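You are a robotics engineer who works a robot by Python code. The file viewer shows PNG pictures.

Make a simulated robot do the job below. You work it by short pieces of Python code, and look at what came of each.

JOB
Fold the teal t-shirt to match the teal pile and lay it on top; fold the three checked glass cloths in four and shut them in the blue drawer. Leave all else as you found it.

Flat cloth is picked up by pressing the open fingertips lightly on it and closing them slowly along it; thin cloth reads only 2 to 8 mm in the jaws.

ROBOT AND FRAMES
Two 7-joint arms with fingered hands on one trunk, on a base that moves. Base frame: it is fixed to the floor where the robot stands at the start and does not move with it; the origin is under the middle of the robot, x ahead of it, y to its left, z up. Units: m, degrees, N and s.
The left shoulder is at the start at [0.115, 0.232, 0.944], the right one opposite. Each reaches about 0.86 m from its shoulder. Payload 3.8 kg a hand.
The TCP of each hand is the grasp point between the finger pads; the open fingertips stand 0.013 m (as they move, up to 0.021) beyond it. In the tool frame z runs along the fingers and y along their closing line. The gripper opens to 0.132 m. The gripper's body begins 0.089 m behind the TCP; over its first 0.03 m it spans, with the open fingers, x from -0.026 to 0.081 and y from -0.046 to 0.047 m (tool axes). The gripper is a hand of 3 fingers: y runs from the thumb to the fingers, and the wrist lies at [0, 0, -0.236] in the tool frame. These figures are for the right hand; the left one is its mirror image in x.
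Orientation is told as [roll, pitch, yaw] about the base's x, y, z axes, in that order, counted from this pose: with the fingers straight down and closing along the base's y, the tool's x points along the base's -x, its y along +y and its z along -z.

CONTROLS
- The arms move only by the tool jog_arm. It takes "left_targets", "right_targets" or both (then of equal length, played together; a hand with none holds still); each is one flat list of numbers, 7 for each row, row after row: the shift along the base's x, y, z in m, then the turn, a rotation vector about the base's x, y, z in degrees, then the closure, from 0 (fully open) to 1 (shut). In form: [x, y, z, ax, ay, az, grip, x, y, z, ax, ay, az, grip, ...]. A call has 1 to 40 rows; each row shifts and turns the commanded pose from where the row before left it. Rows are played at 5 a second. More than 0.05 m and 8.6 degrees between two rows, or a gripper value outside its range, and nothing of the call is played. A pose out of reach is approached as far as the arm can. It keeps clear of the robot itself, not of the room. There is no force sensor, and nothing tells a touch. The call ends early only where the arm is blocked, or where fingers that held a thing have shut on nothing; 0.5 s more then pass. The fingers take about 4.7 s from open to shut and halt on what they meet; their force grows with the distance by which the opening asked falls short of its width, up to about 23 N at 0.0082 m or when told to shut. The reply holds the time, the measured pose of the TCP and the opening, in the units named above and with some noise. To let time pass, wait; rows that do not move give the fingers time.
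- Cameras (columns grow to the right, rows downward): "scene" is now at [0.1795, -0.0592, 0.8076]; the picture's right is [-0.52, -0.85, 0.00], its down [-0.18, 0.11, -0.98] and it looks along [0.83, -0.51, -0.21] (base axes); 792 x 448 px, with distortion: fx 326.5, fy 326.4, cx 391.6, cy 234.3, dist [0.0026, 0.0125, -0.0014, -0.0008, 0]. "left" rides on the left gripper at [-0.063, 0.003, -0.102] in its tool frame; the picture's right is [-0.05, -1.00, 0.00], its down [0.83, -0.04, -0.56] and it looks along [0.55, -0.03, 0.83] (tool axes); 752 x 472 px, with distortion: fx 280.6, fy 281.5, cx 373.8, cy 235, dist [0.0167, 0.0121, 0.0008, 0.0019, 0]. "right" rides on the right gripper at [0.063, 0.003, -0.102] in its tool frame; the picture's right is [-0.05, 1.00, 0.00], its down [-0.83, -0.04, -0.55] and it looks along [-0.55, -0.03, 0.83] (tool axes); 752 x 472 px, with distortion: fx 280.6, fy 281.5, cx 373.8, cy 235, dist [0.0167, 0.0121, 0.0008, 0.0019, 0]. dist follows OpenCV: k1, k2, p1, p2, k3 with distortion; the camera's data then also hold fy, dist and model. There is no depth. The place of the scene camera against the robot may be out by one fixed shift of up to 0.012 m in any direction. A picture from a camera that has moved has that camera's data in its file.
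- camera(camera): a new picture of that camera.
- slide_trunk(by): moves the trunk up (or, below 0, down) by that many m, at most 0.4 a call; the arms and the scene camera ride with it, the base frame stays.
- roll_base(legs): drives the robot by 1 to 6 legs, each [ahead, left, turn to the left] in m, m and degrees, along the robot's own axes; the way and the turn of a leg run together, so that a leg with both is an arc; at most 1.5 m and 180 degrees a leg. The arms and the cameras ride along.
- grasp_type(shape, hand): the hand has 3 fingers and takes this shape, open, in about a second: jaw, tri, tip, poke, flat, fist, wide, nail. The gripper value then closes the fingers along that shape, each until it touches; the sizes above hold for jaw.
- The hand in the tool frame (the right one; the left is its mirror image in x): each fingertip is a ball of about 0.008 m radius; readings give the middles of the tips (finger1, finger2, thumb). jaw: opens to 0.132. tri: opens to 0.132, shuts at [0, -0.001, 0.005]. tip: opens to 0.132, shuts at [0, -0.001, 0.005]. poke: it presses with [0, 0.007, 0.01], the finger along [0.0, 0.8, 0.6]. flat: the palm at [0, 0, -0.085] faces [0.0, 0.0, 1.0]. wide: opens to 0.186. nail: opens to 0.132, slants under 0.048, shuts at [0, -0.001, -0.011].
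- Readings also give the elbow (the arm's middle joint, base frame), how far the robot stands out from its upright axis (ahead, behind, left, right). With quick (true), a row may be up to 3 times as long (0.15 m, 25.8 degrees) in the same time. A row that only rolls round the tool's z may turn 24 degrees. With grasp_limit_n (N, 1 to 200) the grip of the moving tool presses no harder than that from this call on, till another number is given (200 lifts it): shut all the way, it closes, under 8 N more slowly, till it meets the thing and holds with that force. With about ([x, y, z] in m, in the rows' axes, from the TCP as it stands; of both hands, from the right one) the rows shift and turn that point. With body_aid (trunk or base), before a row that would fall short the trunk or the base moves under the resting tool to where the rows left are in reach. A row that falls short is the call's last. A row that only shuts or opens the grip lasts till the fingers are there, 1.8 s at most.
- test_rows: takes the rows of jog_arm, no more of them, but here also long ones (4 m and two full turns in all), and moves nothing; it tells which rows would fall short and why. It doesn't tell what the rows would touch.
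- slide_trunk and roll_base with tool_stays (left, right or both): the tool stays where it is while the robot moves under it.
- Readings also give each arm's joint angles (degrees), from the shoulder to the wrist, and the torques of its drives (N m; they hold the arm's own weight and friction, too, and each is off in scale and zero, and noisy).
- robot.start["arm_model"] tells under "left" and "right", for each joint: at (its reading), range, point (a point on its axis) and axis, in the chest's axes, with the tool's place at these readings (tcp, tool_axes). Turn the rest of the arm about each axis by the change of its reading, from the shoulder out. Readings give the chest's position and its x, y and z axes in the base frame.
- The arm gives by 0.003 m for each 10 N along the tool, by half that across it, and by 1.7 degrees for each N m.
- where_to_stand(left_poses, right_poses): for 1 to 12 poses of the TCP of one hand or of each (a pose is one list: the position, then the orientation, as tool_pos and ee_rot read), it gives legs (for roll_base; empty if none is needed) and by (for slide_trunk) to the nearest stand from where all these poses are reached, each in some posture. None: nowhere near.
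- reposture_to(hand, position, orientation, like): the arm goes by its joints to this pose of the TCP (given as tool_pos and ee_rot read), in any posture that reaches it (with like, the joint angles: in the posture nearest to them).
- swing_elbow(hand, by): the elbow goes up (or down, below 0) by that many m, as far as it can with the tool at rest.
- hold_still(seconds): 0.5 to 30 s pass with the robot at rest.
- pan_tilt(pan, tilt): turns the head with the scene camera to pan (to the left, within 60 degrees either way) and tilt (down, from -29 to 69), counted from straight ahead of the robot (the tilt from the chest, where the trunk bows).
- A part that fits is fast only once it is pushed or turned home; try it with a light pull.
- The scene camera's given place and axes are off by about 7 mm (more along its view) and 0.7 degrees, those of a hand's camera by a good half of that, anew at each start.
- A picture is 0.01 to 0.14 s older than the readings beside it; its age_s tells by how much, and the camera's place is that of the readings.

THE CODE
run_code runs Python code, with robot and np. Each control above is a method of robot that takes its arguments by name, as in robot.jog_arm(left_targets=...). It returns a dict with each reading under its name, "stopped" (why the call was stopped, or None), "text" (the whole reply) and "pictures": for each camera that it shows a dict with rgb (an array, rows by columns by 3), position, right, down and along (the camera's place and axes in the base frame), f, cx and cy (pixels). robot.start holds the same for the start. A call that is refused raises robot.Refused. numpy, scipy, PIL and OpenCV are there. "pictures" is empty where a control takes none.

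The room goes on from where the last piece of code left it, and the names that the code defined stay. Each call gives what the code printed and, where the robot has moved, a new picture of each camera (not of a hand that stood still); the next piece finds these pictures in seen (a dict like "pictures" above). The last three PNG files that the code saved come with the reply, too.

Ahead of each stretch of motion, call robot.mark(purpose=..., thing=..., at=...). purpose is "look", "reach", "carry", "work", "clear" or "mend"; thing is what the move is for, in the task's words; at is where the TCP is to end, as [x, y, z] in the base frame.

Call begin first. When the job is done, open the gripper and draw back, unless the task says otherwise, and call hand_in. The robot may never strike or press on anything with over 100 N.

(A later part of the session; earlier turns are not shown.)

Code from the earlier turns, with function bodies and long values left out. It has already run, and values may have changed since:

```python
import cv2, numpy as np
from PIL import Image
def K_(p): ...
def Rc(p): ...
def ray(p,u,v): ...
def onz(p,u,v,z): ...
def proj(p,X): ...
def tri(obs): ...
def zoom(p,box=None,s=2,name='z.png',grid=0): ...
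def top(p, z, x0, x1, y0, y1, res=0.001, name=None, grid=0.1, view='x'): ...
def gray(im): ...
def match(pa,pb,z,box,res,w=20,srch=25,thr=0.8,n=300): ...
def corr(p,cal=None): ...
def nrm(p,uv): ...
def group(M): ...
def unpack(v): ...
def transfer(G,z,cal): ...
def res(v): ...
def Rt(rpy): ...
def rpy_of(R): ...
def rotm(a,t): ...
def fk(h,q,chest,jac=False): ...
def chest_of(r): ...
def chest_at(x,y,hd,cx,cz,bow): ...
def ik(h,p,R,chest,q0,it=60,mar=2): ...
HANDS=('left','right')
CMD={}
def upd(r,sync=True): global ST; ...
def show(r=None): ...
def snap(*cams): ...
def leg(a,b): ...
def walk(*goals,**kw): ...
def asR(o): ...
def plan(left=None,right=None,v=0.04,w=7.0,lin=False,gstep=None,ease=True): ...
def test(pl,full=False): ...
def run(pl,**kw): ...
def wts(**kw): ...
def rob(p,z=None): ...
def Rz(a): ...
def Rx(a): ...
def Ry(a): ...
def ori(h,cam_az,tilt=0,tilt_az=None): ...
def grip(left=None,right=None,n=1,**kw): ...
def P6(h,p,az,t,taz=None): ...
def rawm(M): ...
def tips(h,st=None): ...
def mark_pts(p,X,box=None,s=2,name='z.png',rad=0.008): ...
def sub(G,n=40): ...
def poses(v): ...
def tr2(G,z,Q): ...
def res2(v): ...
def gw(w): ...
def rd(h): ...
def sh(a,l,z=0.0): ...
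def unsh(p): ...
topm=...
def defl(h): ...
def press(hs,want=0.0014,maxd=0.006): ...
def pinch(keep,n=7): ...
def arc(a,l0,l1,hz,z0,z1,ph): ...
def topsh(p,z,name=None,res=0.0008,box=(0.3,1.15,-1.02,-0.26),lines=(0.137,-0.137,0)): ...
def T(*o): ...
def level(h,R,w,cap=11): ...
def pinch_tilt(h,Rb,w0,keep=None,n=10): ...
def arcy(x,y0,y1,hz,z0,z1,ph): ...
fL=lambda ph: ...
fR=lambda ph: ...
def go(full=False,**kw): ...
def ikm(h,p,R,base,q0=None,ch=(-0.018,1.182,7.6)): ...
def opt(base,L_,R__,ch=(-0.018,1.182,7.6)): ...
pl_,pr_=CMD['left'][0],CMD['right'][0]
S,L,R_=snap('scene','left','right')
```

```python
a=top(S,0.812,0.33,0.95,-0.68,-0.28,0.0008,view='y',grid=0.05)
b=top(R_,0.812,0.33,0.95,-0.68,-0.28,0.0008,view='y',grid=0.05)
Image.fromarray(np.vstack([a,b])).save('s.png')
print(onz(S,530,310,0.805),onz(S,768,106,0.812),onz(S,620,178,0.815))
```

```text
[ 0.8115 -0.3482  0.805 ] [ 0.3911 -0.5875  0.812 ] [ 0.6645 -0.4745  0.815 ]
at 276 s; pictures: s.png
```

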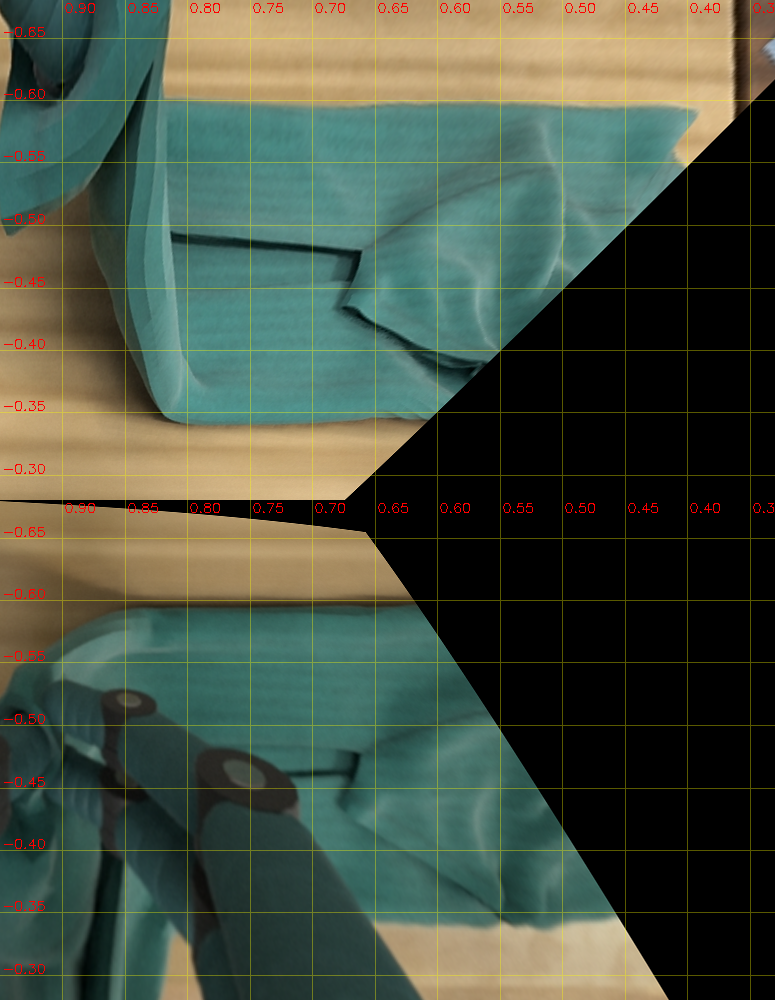

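```python
ok=go(left=[((0.895,-0.372,0.99),)],right=[((0.895,-0.579,0.99),)],v=0.025)
walk((0.605,-0.05,-90))
S,L,R_=snap('scene','left','right')
show()
```

```text
left [0.5546, -0.3722, 0.9893] [0.2, -1.9, -90.2] w 0.0091 q [94.0, 25.2, -66.7, 108.7, -91.1, 96.5, 11.8] elb [0.8502, -0.398, 1.1941]
right [0.5547, -0.5793, 0.9894] [-0.1, 0.0, 89.9] w 0.0057 q [88.9, 30.6, -59.1, 71.2, -98.0, 100.0, -33.0] elb [0.3238, -0.3948, 1.1779]
t 283.8 base [0.6076, -0.0453, -89.8] out [0.62, 0.28, 0.32, 0.36] chest [0.6061, -0.032, 1.1826] bow 7.4 trunk [-0.48, 0.002]
at 284 s; pictures: scene, right, left
```

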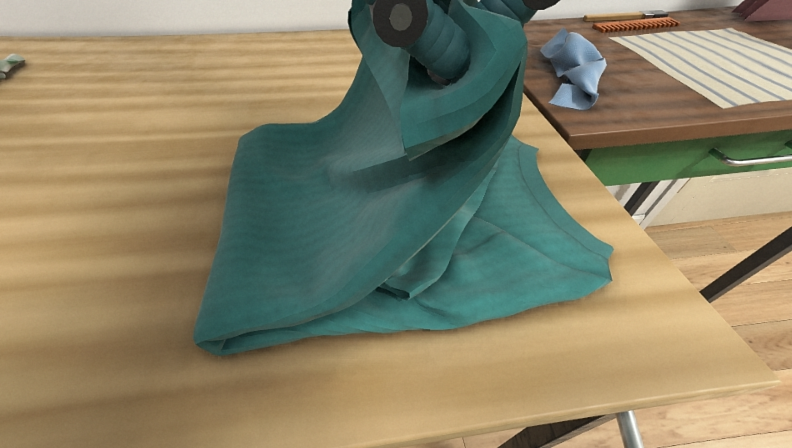

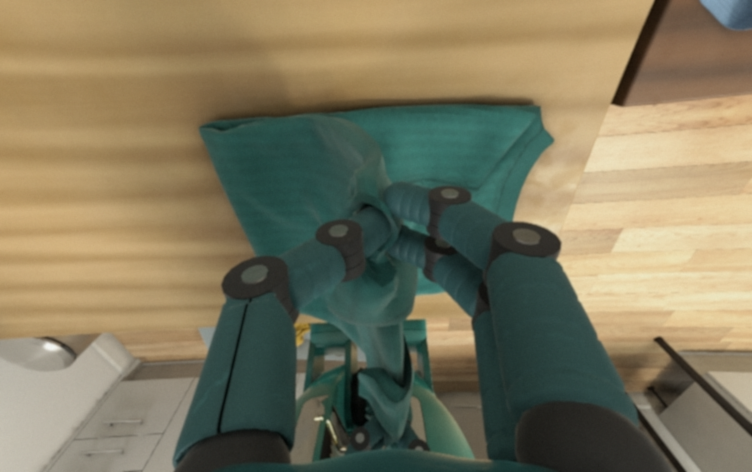

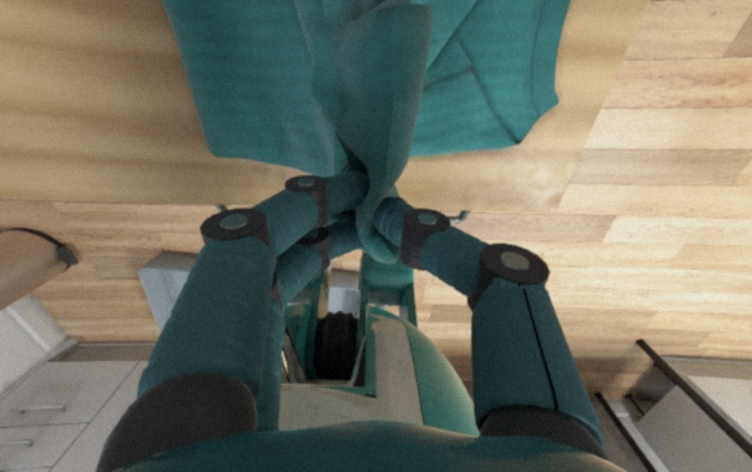

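```python
box=(0.33,0.80,-0.66,-0.28)
a=top(S,0.815,*box,0.001,view='y',grid=0.05);b=top(R_,0.815,*box,0.001,view='y',grid=0.05);c=top(L,0.815,*box,0.001,view='y',grid=0.05)
Image.fromarray(np.hstack([a,b,c])).save('s.png')
T((S,195,343),(L,214,156));T((S,241,136),(R_,200,127));T((S,612,282),(L,519,145));T((S,613,248),(L,558,101));T((S,538,149),(R_,553,139))
zoom(S,(160,0,660,400),2.4,'s2.png')
```

```text
[ 0.7081 -0.3457  0.8252] sh [0.3427 0.1195] [[-5.3, -0.4], [3.5, -0.3]]
[ 0.7182 -0.5912  0.8232] sh [ 0.3515 -0.1261] [[-1.4, -0.5], [1.8, -0.3]]
[ 0.4029 -0.3614  0.8095] sh [0.0375 0.1054] [[-3.8, 0.2], [2.2, 1.3]]
[ 0.3722 -0.401   0.7983] sh [0.0066 0.0659] [[-4.3, 0.4], [3.0, 1.6]]
[ 0.3731 -0.5536  0.8004] sh [ 0.0066 -0.0866] [[-1.0, 0.4], [1.2, 0.3]]
at 284 s; pictures: s.png, s2.png
```

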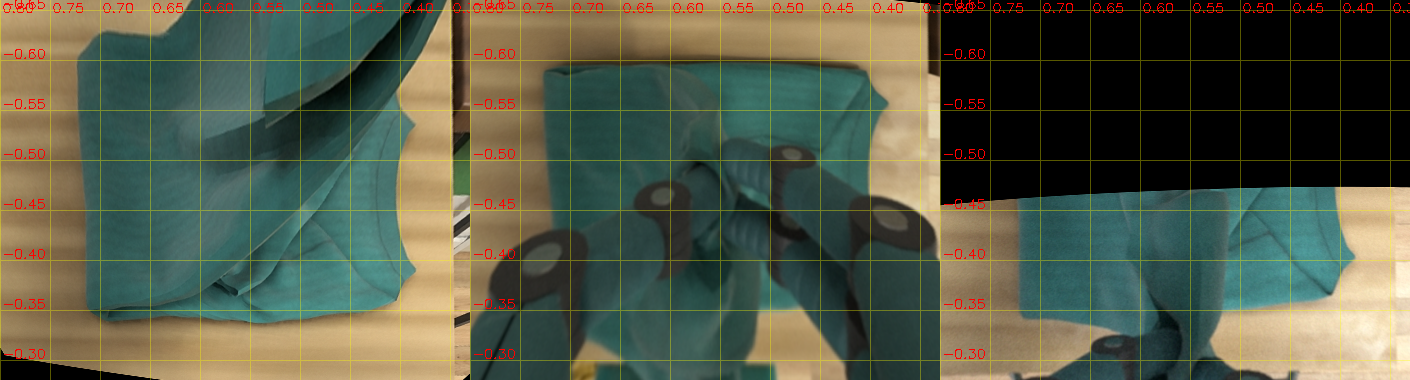

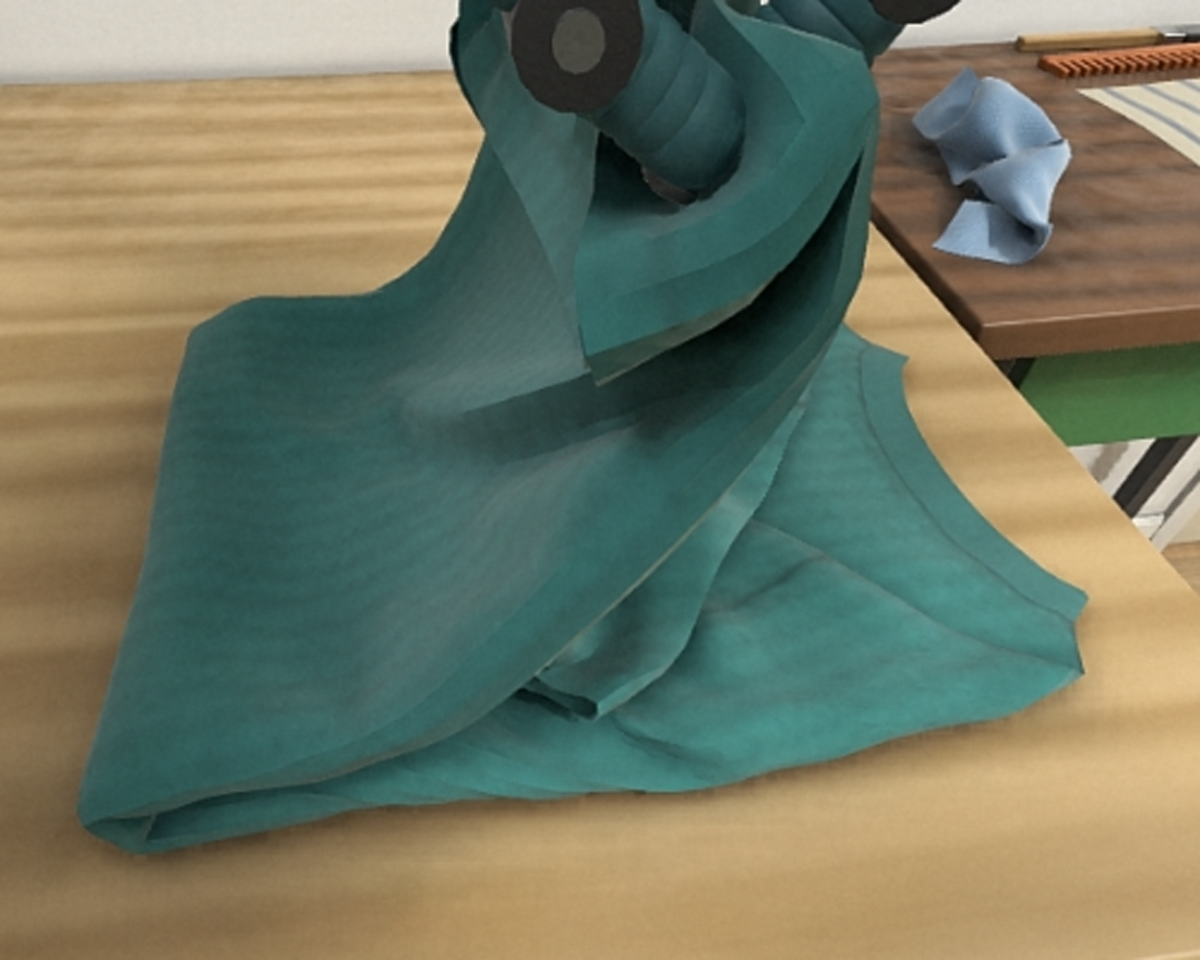

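```python
oL=lambda t:ori('left',-90,t,0);oR=lambda t:ori('right',-90,t,0)
ok=go(full=True,left=[((0.505,-0.374,0.935),oL(6)),((0.475,-0.375,0.875),oL(12)),((0.466,-0.376,0.836),oL(15))],right=[((0.505,-0.578,0.935),oR(6)),((0.477,-0.576,0.875),oR(12)),((0.468,-0.575,0.836),oR(15))],v=0.022)
S,L,R_=snap('scene','left','right')
box=(0.33,0.80,-0.66,-0.28)
a=top(S,0.818,*box,0.0007,view='y',grid=0.05);b=top(R_,0.818,*box,0.0007,view='y',grid=0.05)
Image.fromarray(np.hstack([a,b])).save('s.png')
zoom(S,(160,0,660,400),2.4,'s2.png')
```

```text
10 rows; every row is in reach
left fingertips at the last pose, as now bent (base frame): [[0.477, -0.388, 0.835], [0.477, -0.364, 0.835], [0.459, -0.376, 0.833]]
right fingertips at the last pose, as now bent (base frame): [[0.46, -0.587, 0.83], [0.461, -0.563, 0.83], [0.472, -0.575, 0.836]]
at 287 s; pictures: scene, right, left, s.png, s2.png
```

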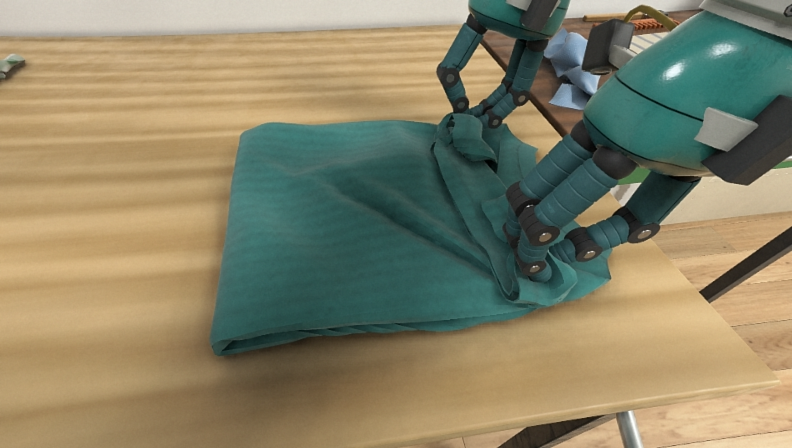

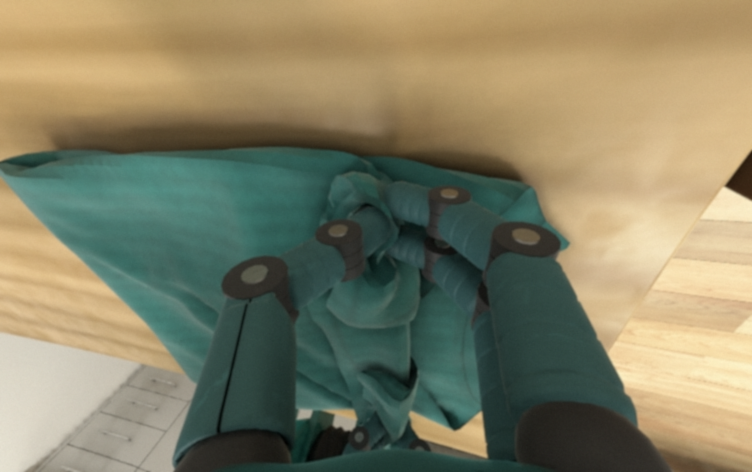

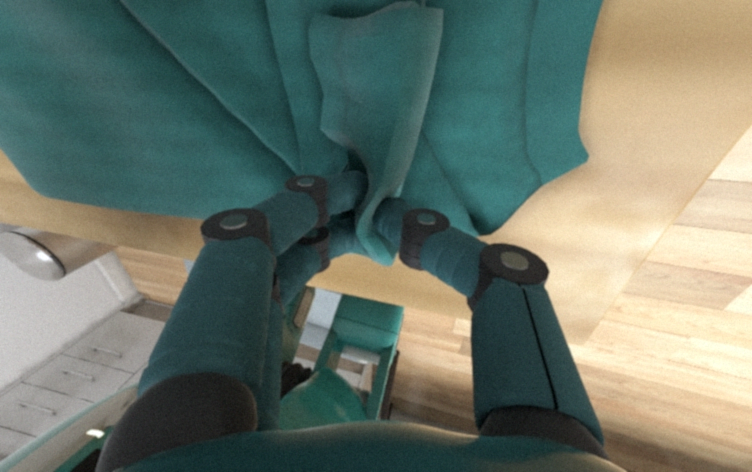

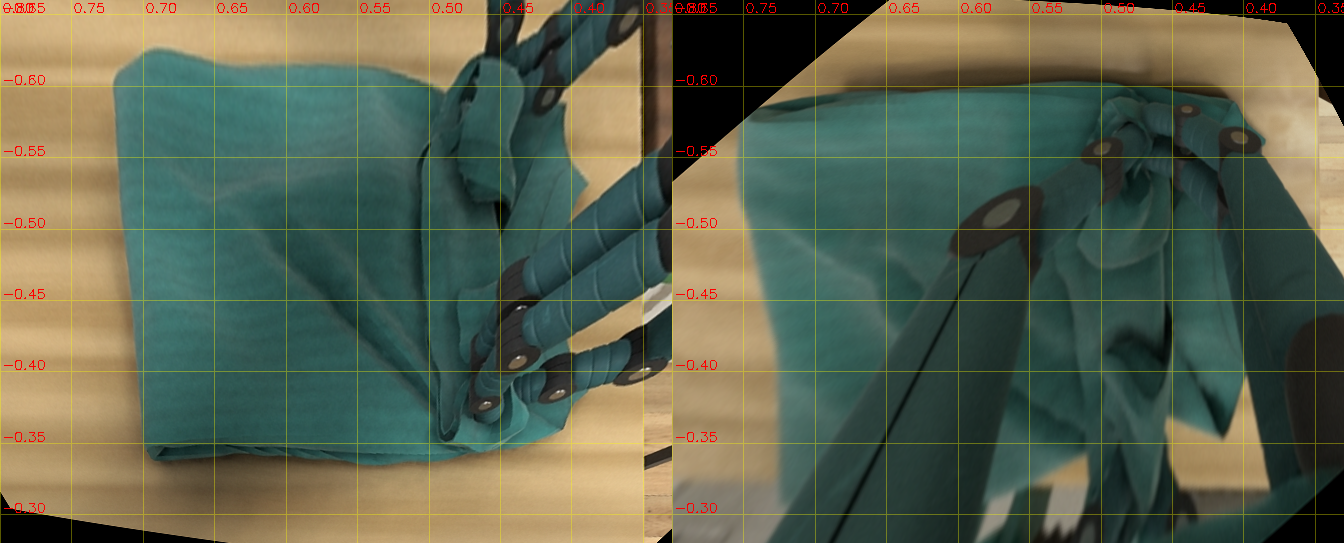

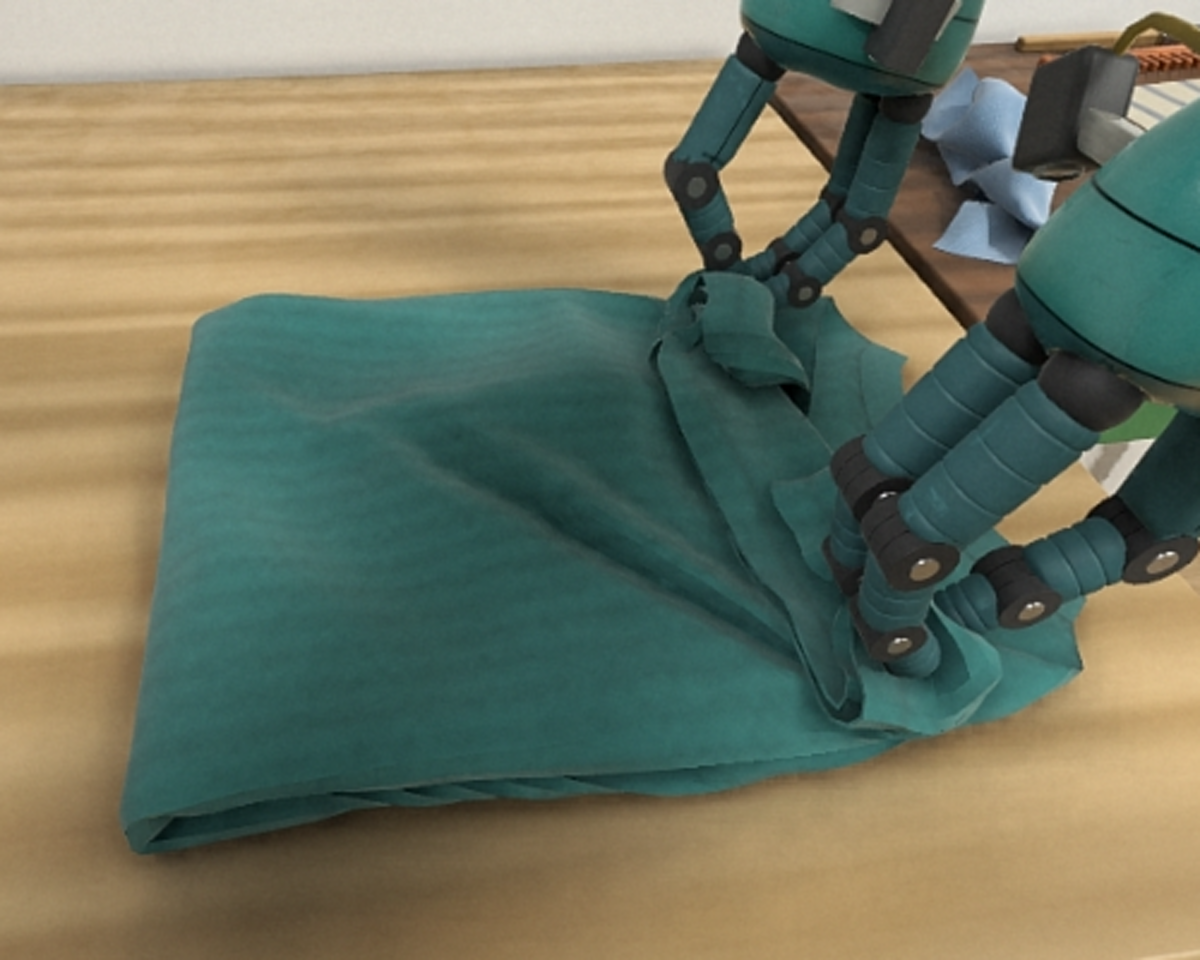

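```python
robot.mark(purpose='clear',thing='teal t-shirt hem',at=[0.40,-0.385,0.88])
g=gw(0.036)
ok=go(full=True,left=[((0.452,-0.377,0.838),oL(12),g),((0.42,-0.38,0.840),oL(6)),((0.39,-0.383,0.844),oL(2)),((0.385,-0.385,0.885),oL(0))],right=[((0.454,-0.574,0.838),oR(12),g),((0.42,-0.572,0.840),oR(6)),((0.39,-0.570,0.844),oR(2)),((0.385,-0.568,0.885),oR(0))],v=0.014,gstep=0.045)
S,L,R_=snap('scene','left','right')
a=top(S,0.818,*box,0.0007,view='y',grid=0.05);b=top(R_,0.818,*box,0.0007,view='y',grid=0.05)
Image.fromarray(np.hstack([a,b])).save('s.png')
zoom(S,(160,0,660,400),2.4,'s2.png')
```

```text
15 rows; every row is in reach
left fingertips at the last pose, as now bent (base frame): [[0.395, -0.397, 0.881], [0.395, -0.373, 0.881], [0.378, -0.385, 0.884]]
right fingertips at the last pose, as now bent (base frame): [[0.376, -0.58, 0.881], [0.377, -0.556, 0.881], [0.389, -0.568, 0.884]]
at 291 s; pictures: scene, right, left, s.png, s2.png
```

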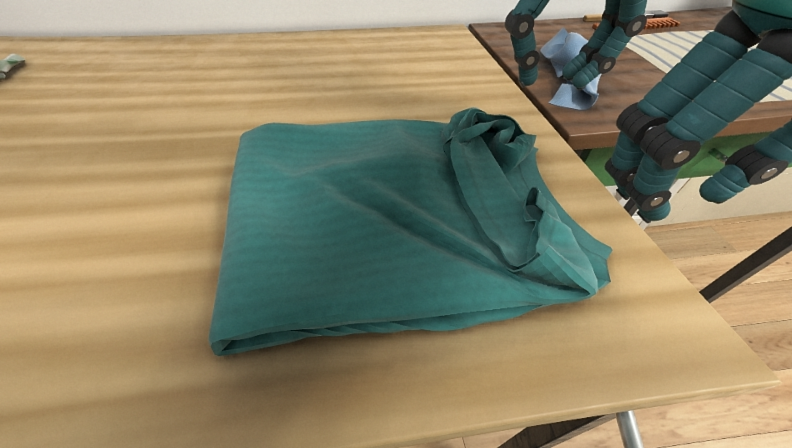

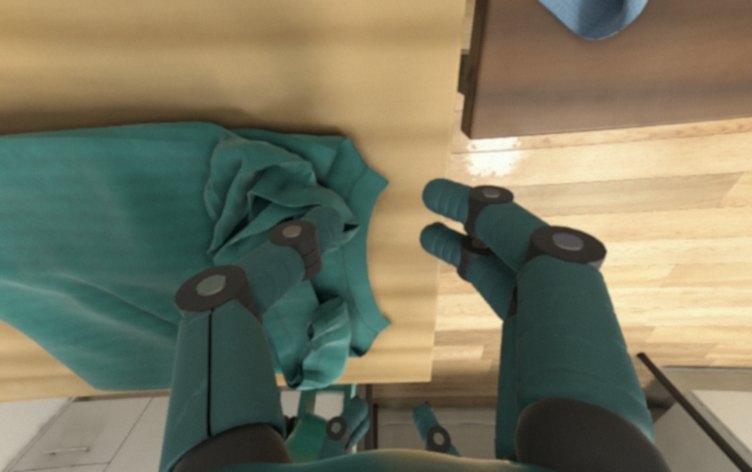

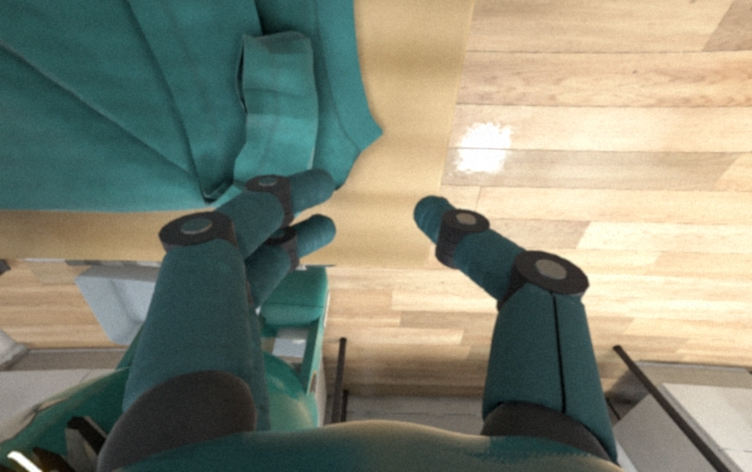

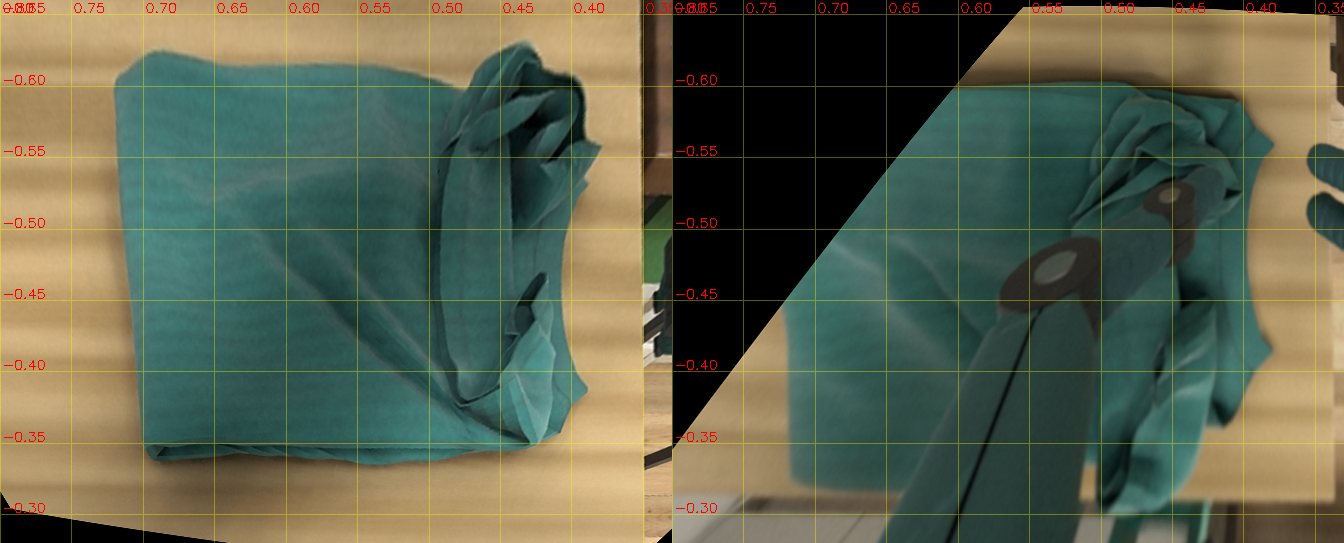

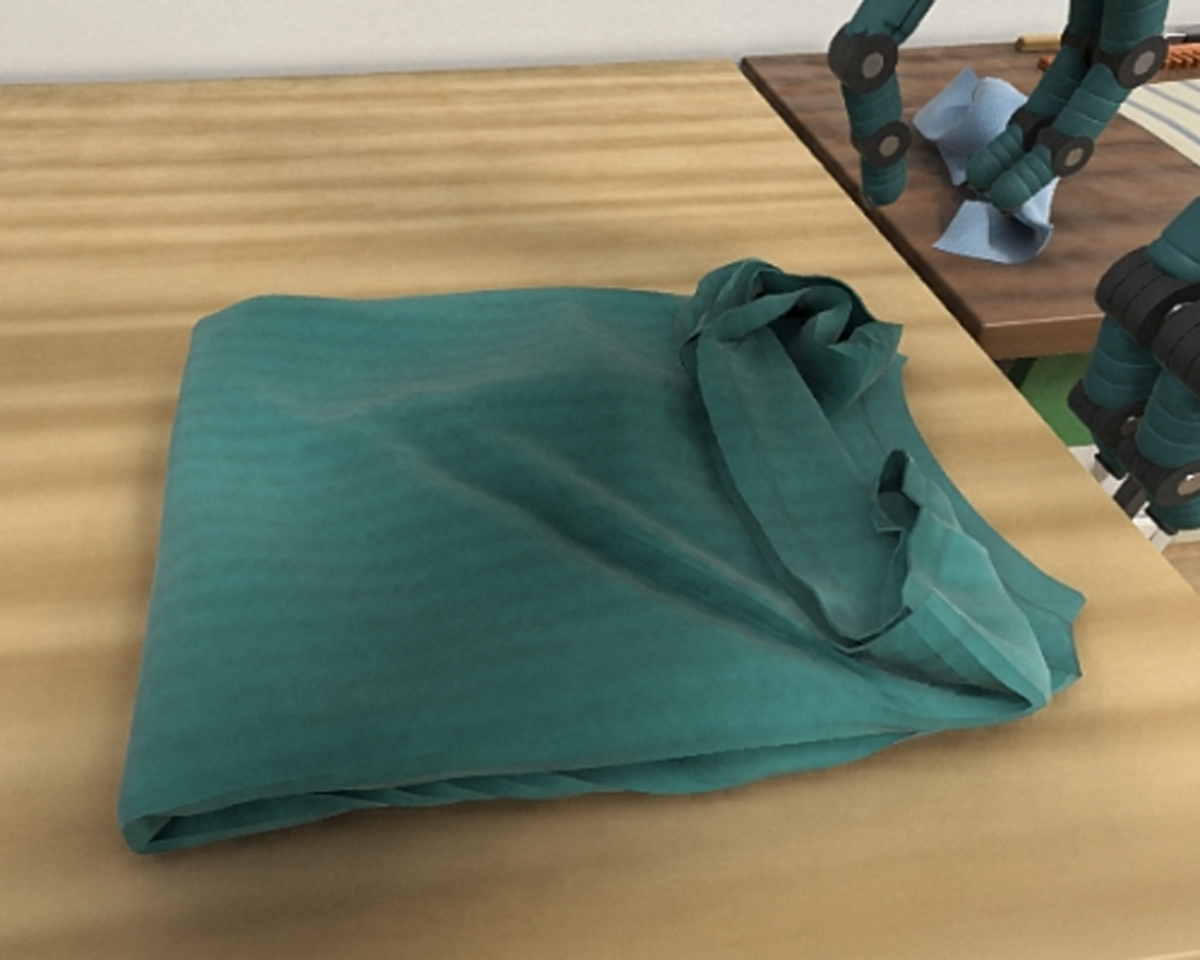

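```python
zoom(S,(420,90,630,310),5,'s2.png',grid=10)
zoom(R_,(170,100,410,400),4,'r.png',grid=20)
zoom(L,(100,0,400,240),4,'l.png',grid=20)
T((S,514,269),(L,207,198));T((S,446,148),(R_,211,252));T((S,533,188),(L,243,36))
```

```text
[ 0.4881 -0.3658  0.8379] sh [0.1226 0.1005] [[-1.1, -0.6], [1.3, 0.9]]
[ 0.5012 -0.5209  0.837 ] sh [ 0.1349 -0.0546] [[-2.6, -1.3], [4.9, 0.7]]
[ 0.4432 -0.4467  0.8422] sh [0.0773 0.0199] [[-4.3, -3.0], [9.1, 9.4]]
at 291 s; pictures: s2.png, r.png, l.png
```

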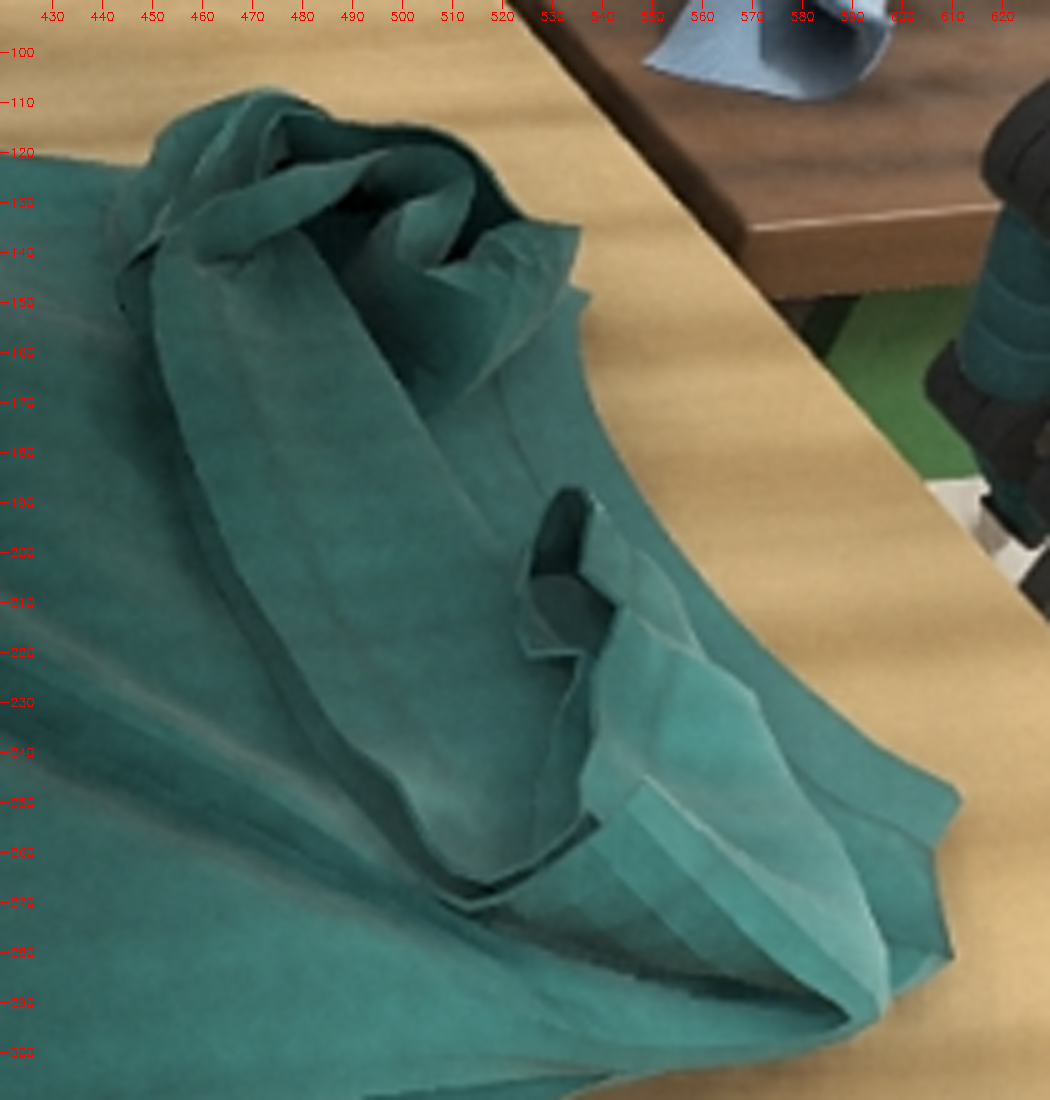

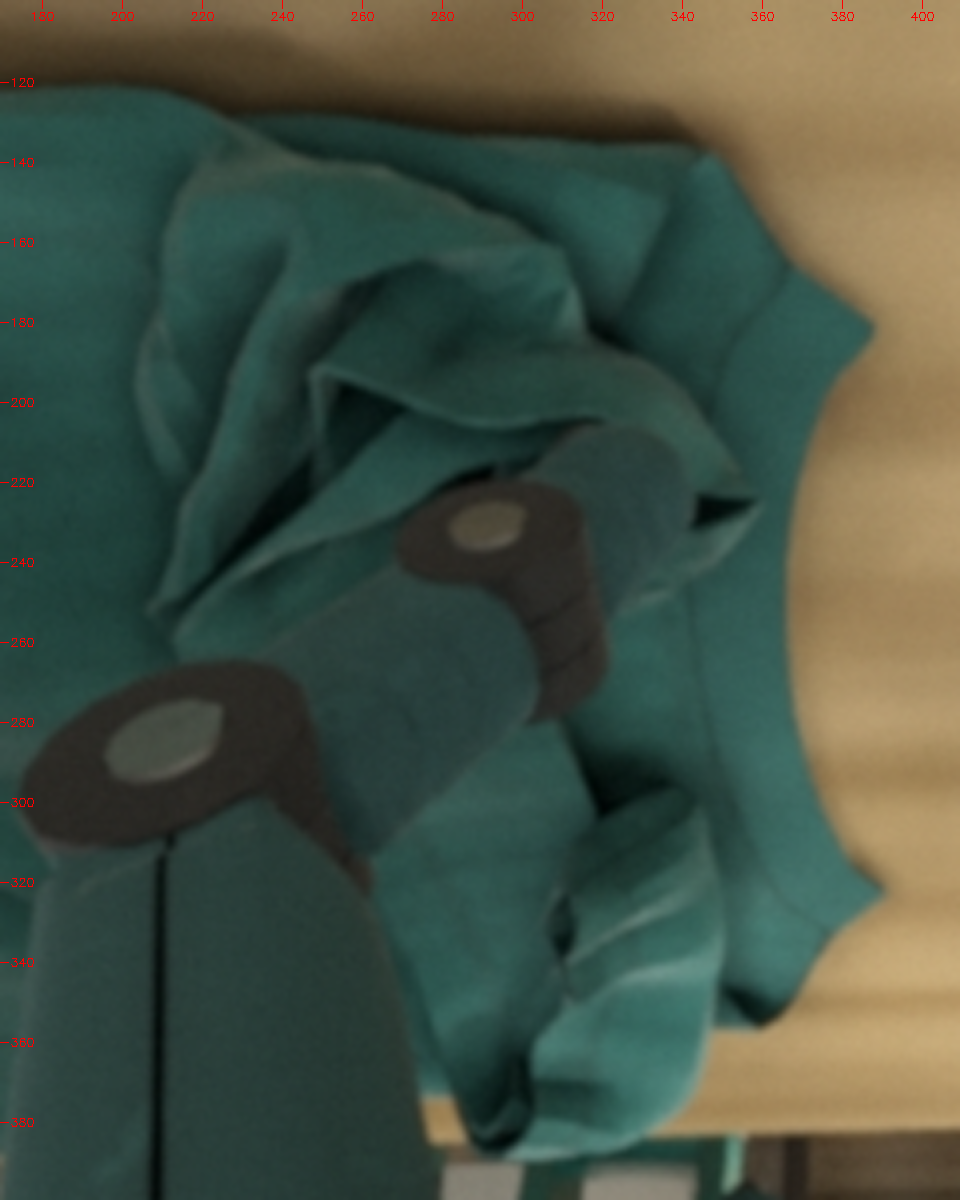

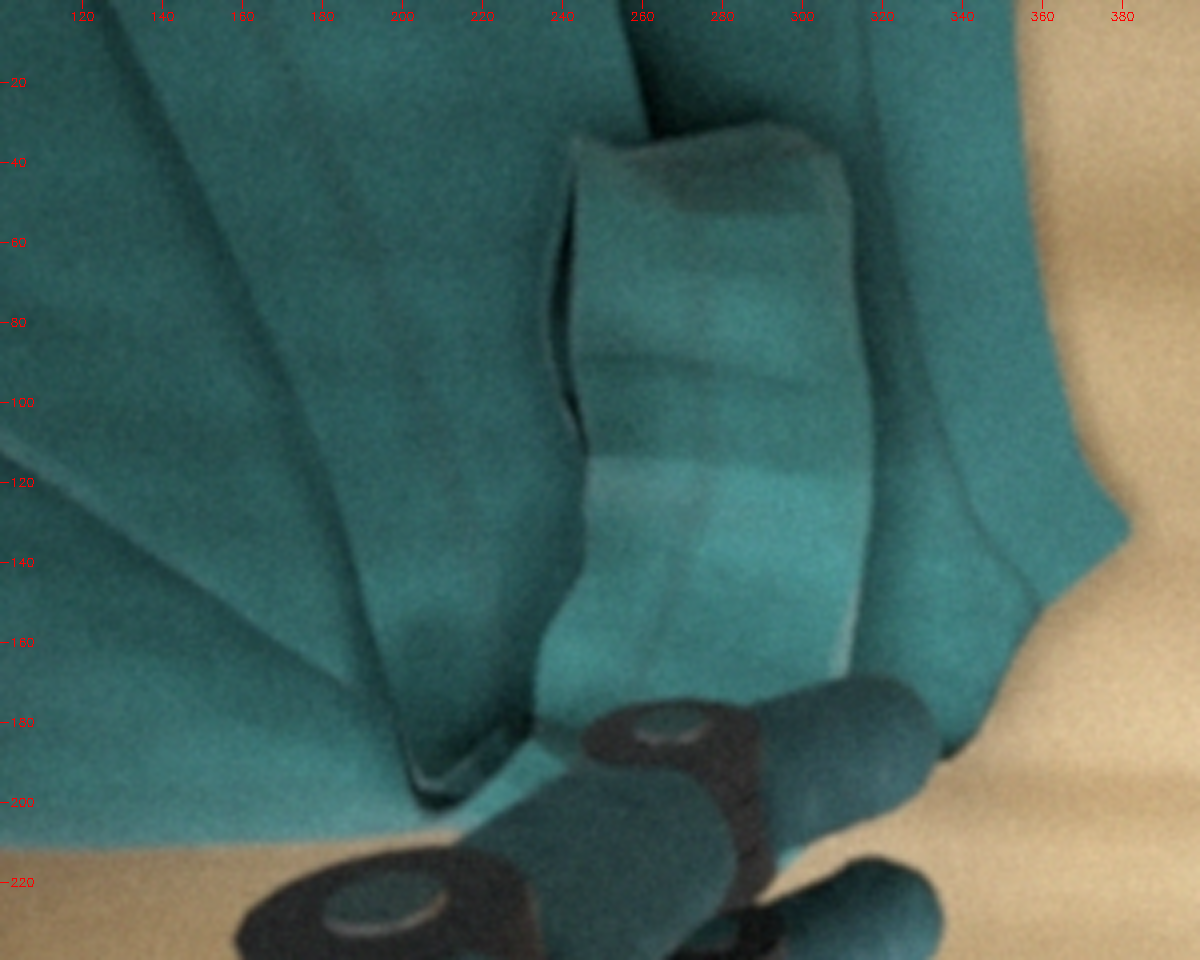

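```python
robot.mark(purpose='mend',thing='teal t-shirt: turn the hooked hem flat',at=[0.385,-0.40,0.87])
g=gw(0.032)
def rk(h,y): return [((0.47,y,0.895),ori(h,-140,10,180),g),((0.535,y,0.87),ori(h,180,20)),((0.53,y,0.836),),((0.48,y,0.832),),((0.43,y,0.830),ori(h,180,12)),((0.385,y,0.826),ori(h,180,5)),((0.375,y,0.875),ori(h,180,0))]
pl=plan(left=rk('left',-0.398),right=rk('right',-0.543),v=[.04,.04,.02,.016,.016,.016,.03],w=8)
r=test(pl,True)
if 'every row' in r['text']:
    run(pl)
    S,L,R_=snap('scene','left','right')
    a=top(S,0.818,*box,0.0007,view='y',grid=0.05);b=top(R_,0.818,*box,0.0007,view='y',grid=0.05)
    Image.fromarray(np.hstack([a,b])).save('s.png')
    zoom(S,(160,0,660,400),2.4,'s2.png')
```

```text
25 rows; every row is in reach
left fingertips at the last pose, as now bent (base frame): [[0.363, -0.424, 0.869], [0.387, -0.424, 0.87], [0.375, -0.371, 0.871]]
right fingertips at the last pose, as now bent (base frame): [[0.363, -0.517, 0.87], [0.387, -0.517, 0.87], [0.375, -0.57, 0.871]]
at 296 s; pictures: scene, right, left, s.png, s2.png
```

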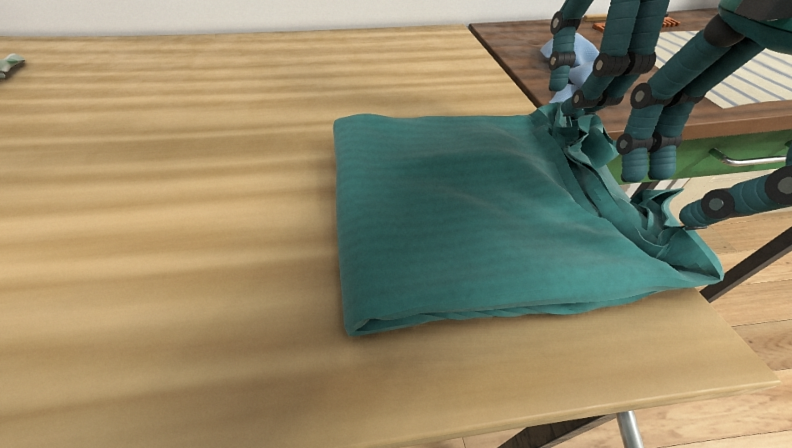

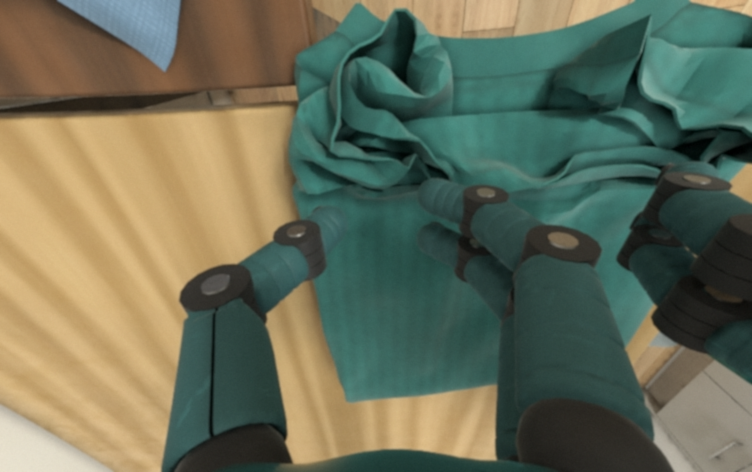

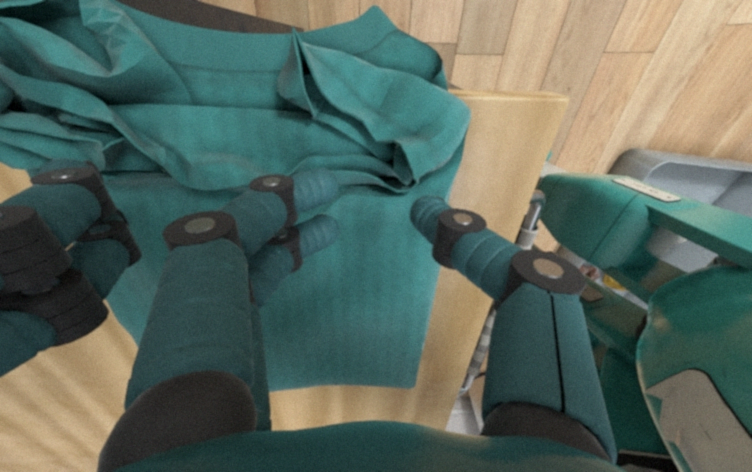

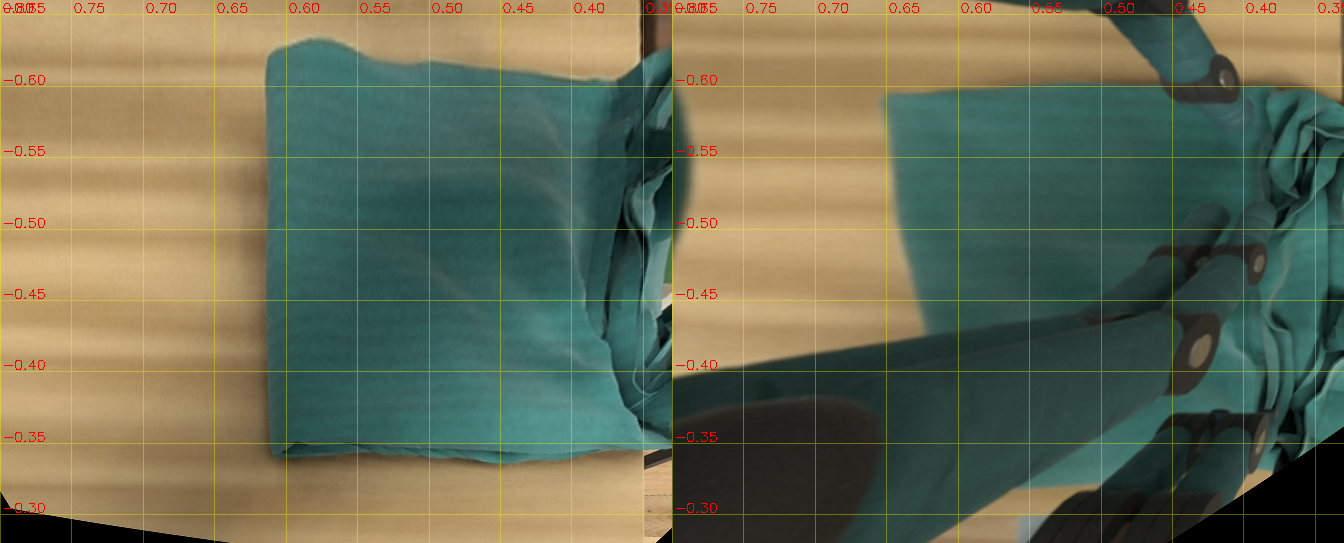

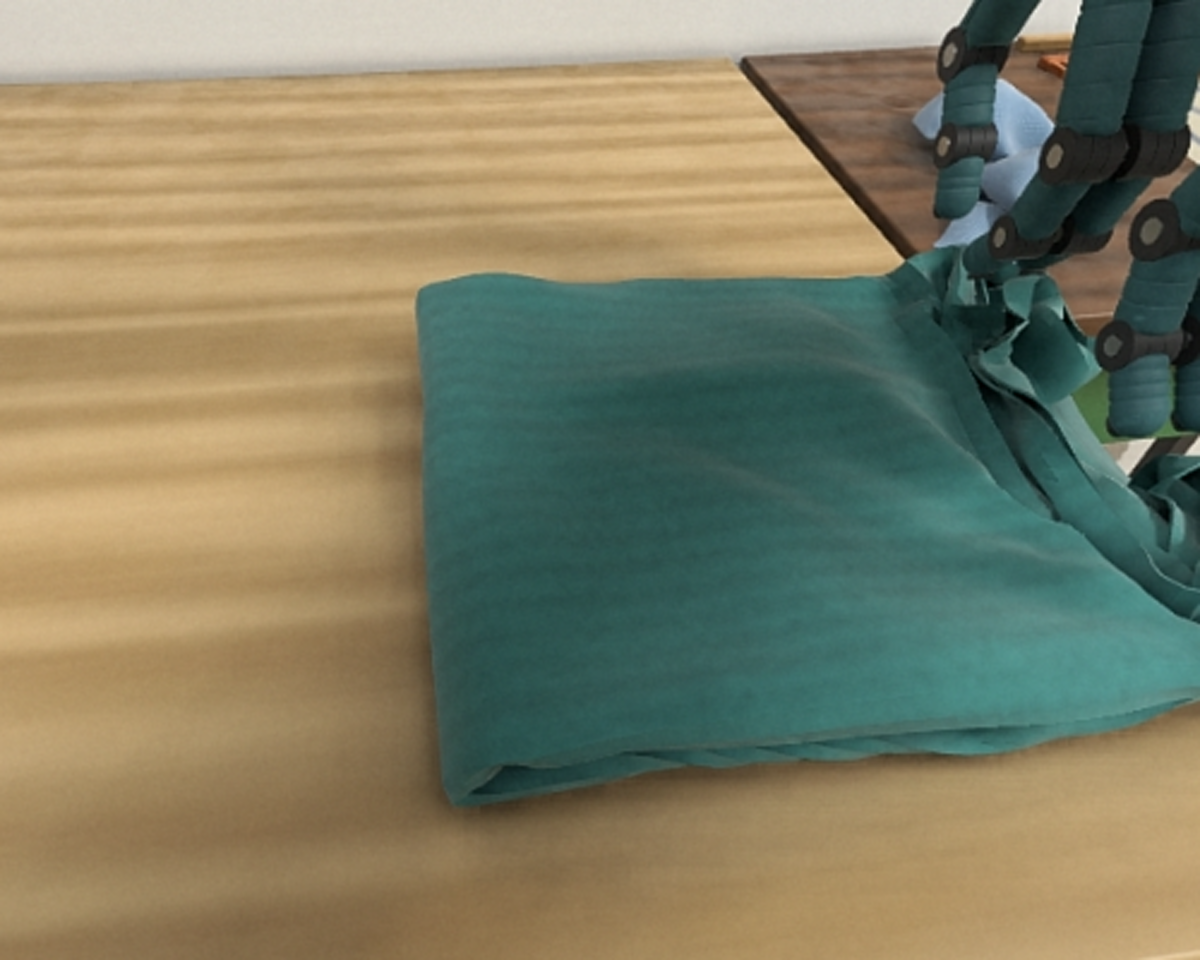

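```python
print(T((S,347,330),(L,414,387)),T((S,334,122),(R_,347,400)))
robot.mark(purpose='reach',thing='teal t-shirt, fold end',at=[0.595,-0.378,0.815])
g=gw(0.05)
ok=go(full=True,left=[((0.47,-0.385,0.895),ori('left',-135)),((0.592,-0.378,0.872),ori('left',-90,2),g)],right=[((0.47,-0.56,0.895),ori('right',-135)),((0.595,-0.566,0.872),ori('right',-90,0),g)],v=0.04,w=8)
S,L,R_=snap('scene','left','right')
box=(0.50,0.68,-0.64,-0.30)
a=topm(L,0.815,box,0.0004,tips('left'));b=topm(R_,0.818,box,0.0004,tips('right'));c=topm(S,0.815,box,0.0004)
Image.fromarray(np.hstack([a,b,c])).save('l.png')
```

```text
[ 0.6097 -0.3434  0.8262] sh [0.2443 0.1223] [[-1.9, -3.8], [2.1, -1.6]]
[ 0.6115 -0.5877  0.8351] sh [ 0.2449 -0.1219] [[-0.3, -0.6], [0.3, -0.7]]
[ 0.6097 -0.3434  0.8262] [ 0.6115 -0.5877  0.8351]
13 rows; every row is in reach
left fingertips at the last pose, as now bent (base frame): [[0.616, -0.391, 0.867], [0.616, -0.367, 0.867], [0.567, -0.379, 0.868]]
right fingertips at the last pose, as now bent (base frame): [[0.571, -0.578, 0.867], [0.571, -0.554, 0.867], [0.62, -0.566, 0.868]]
at 300 s; pictures: scene, right, left, l.png
```

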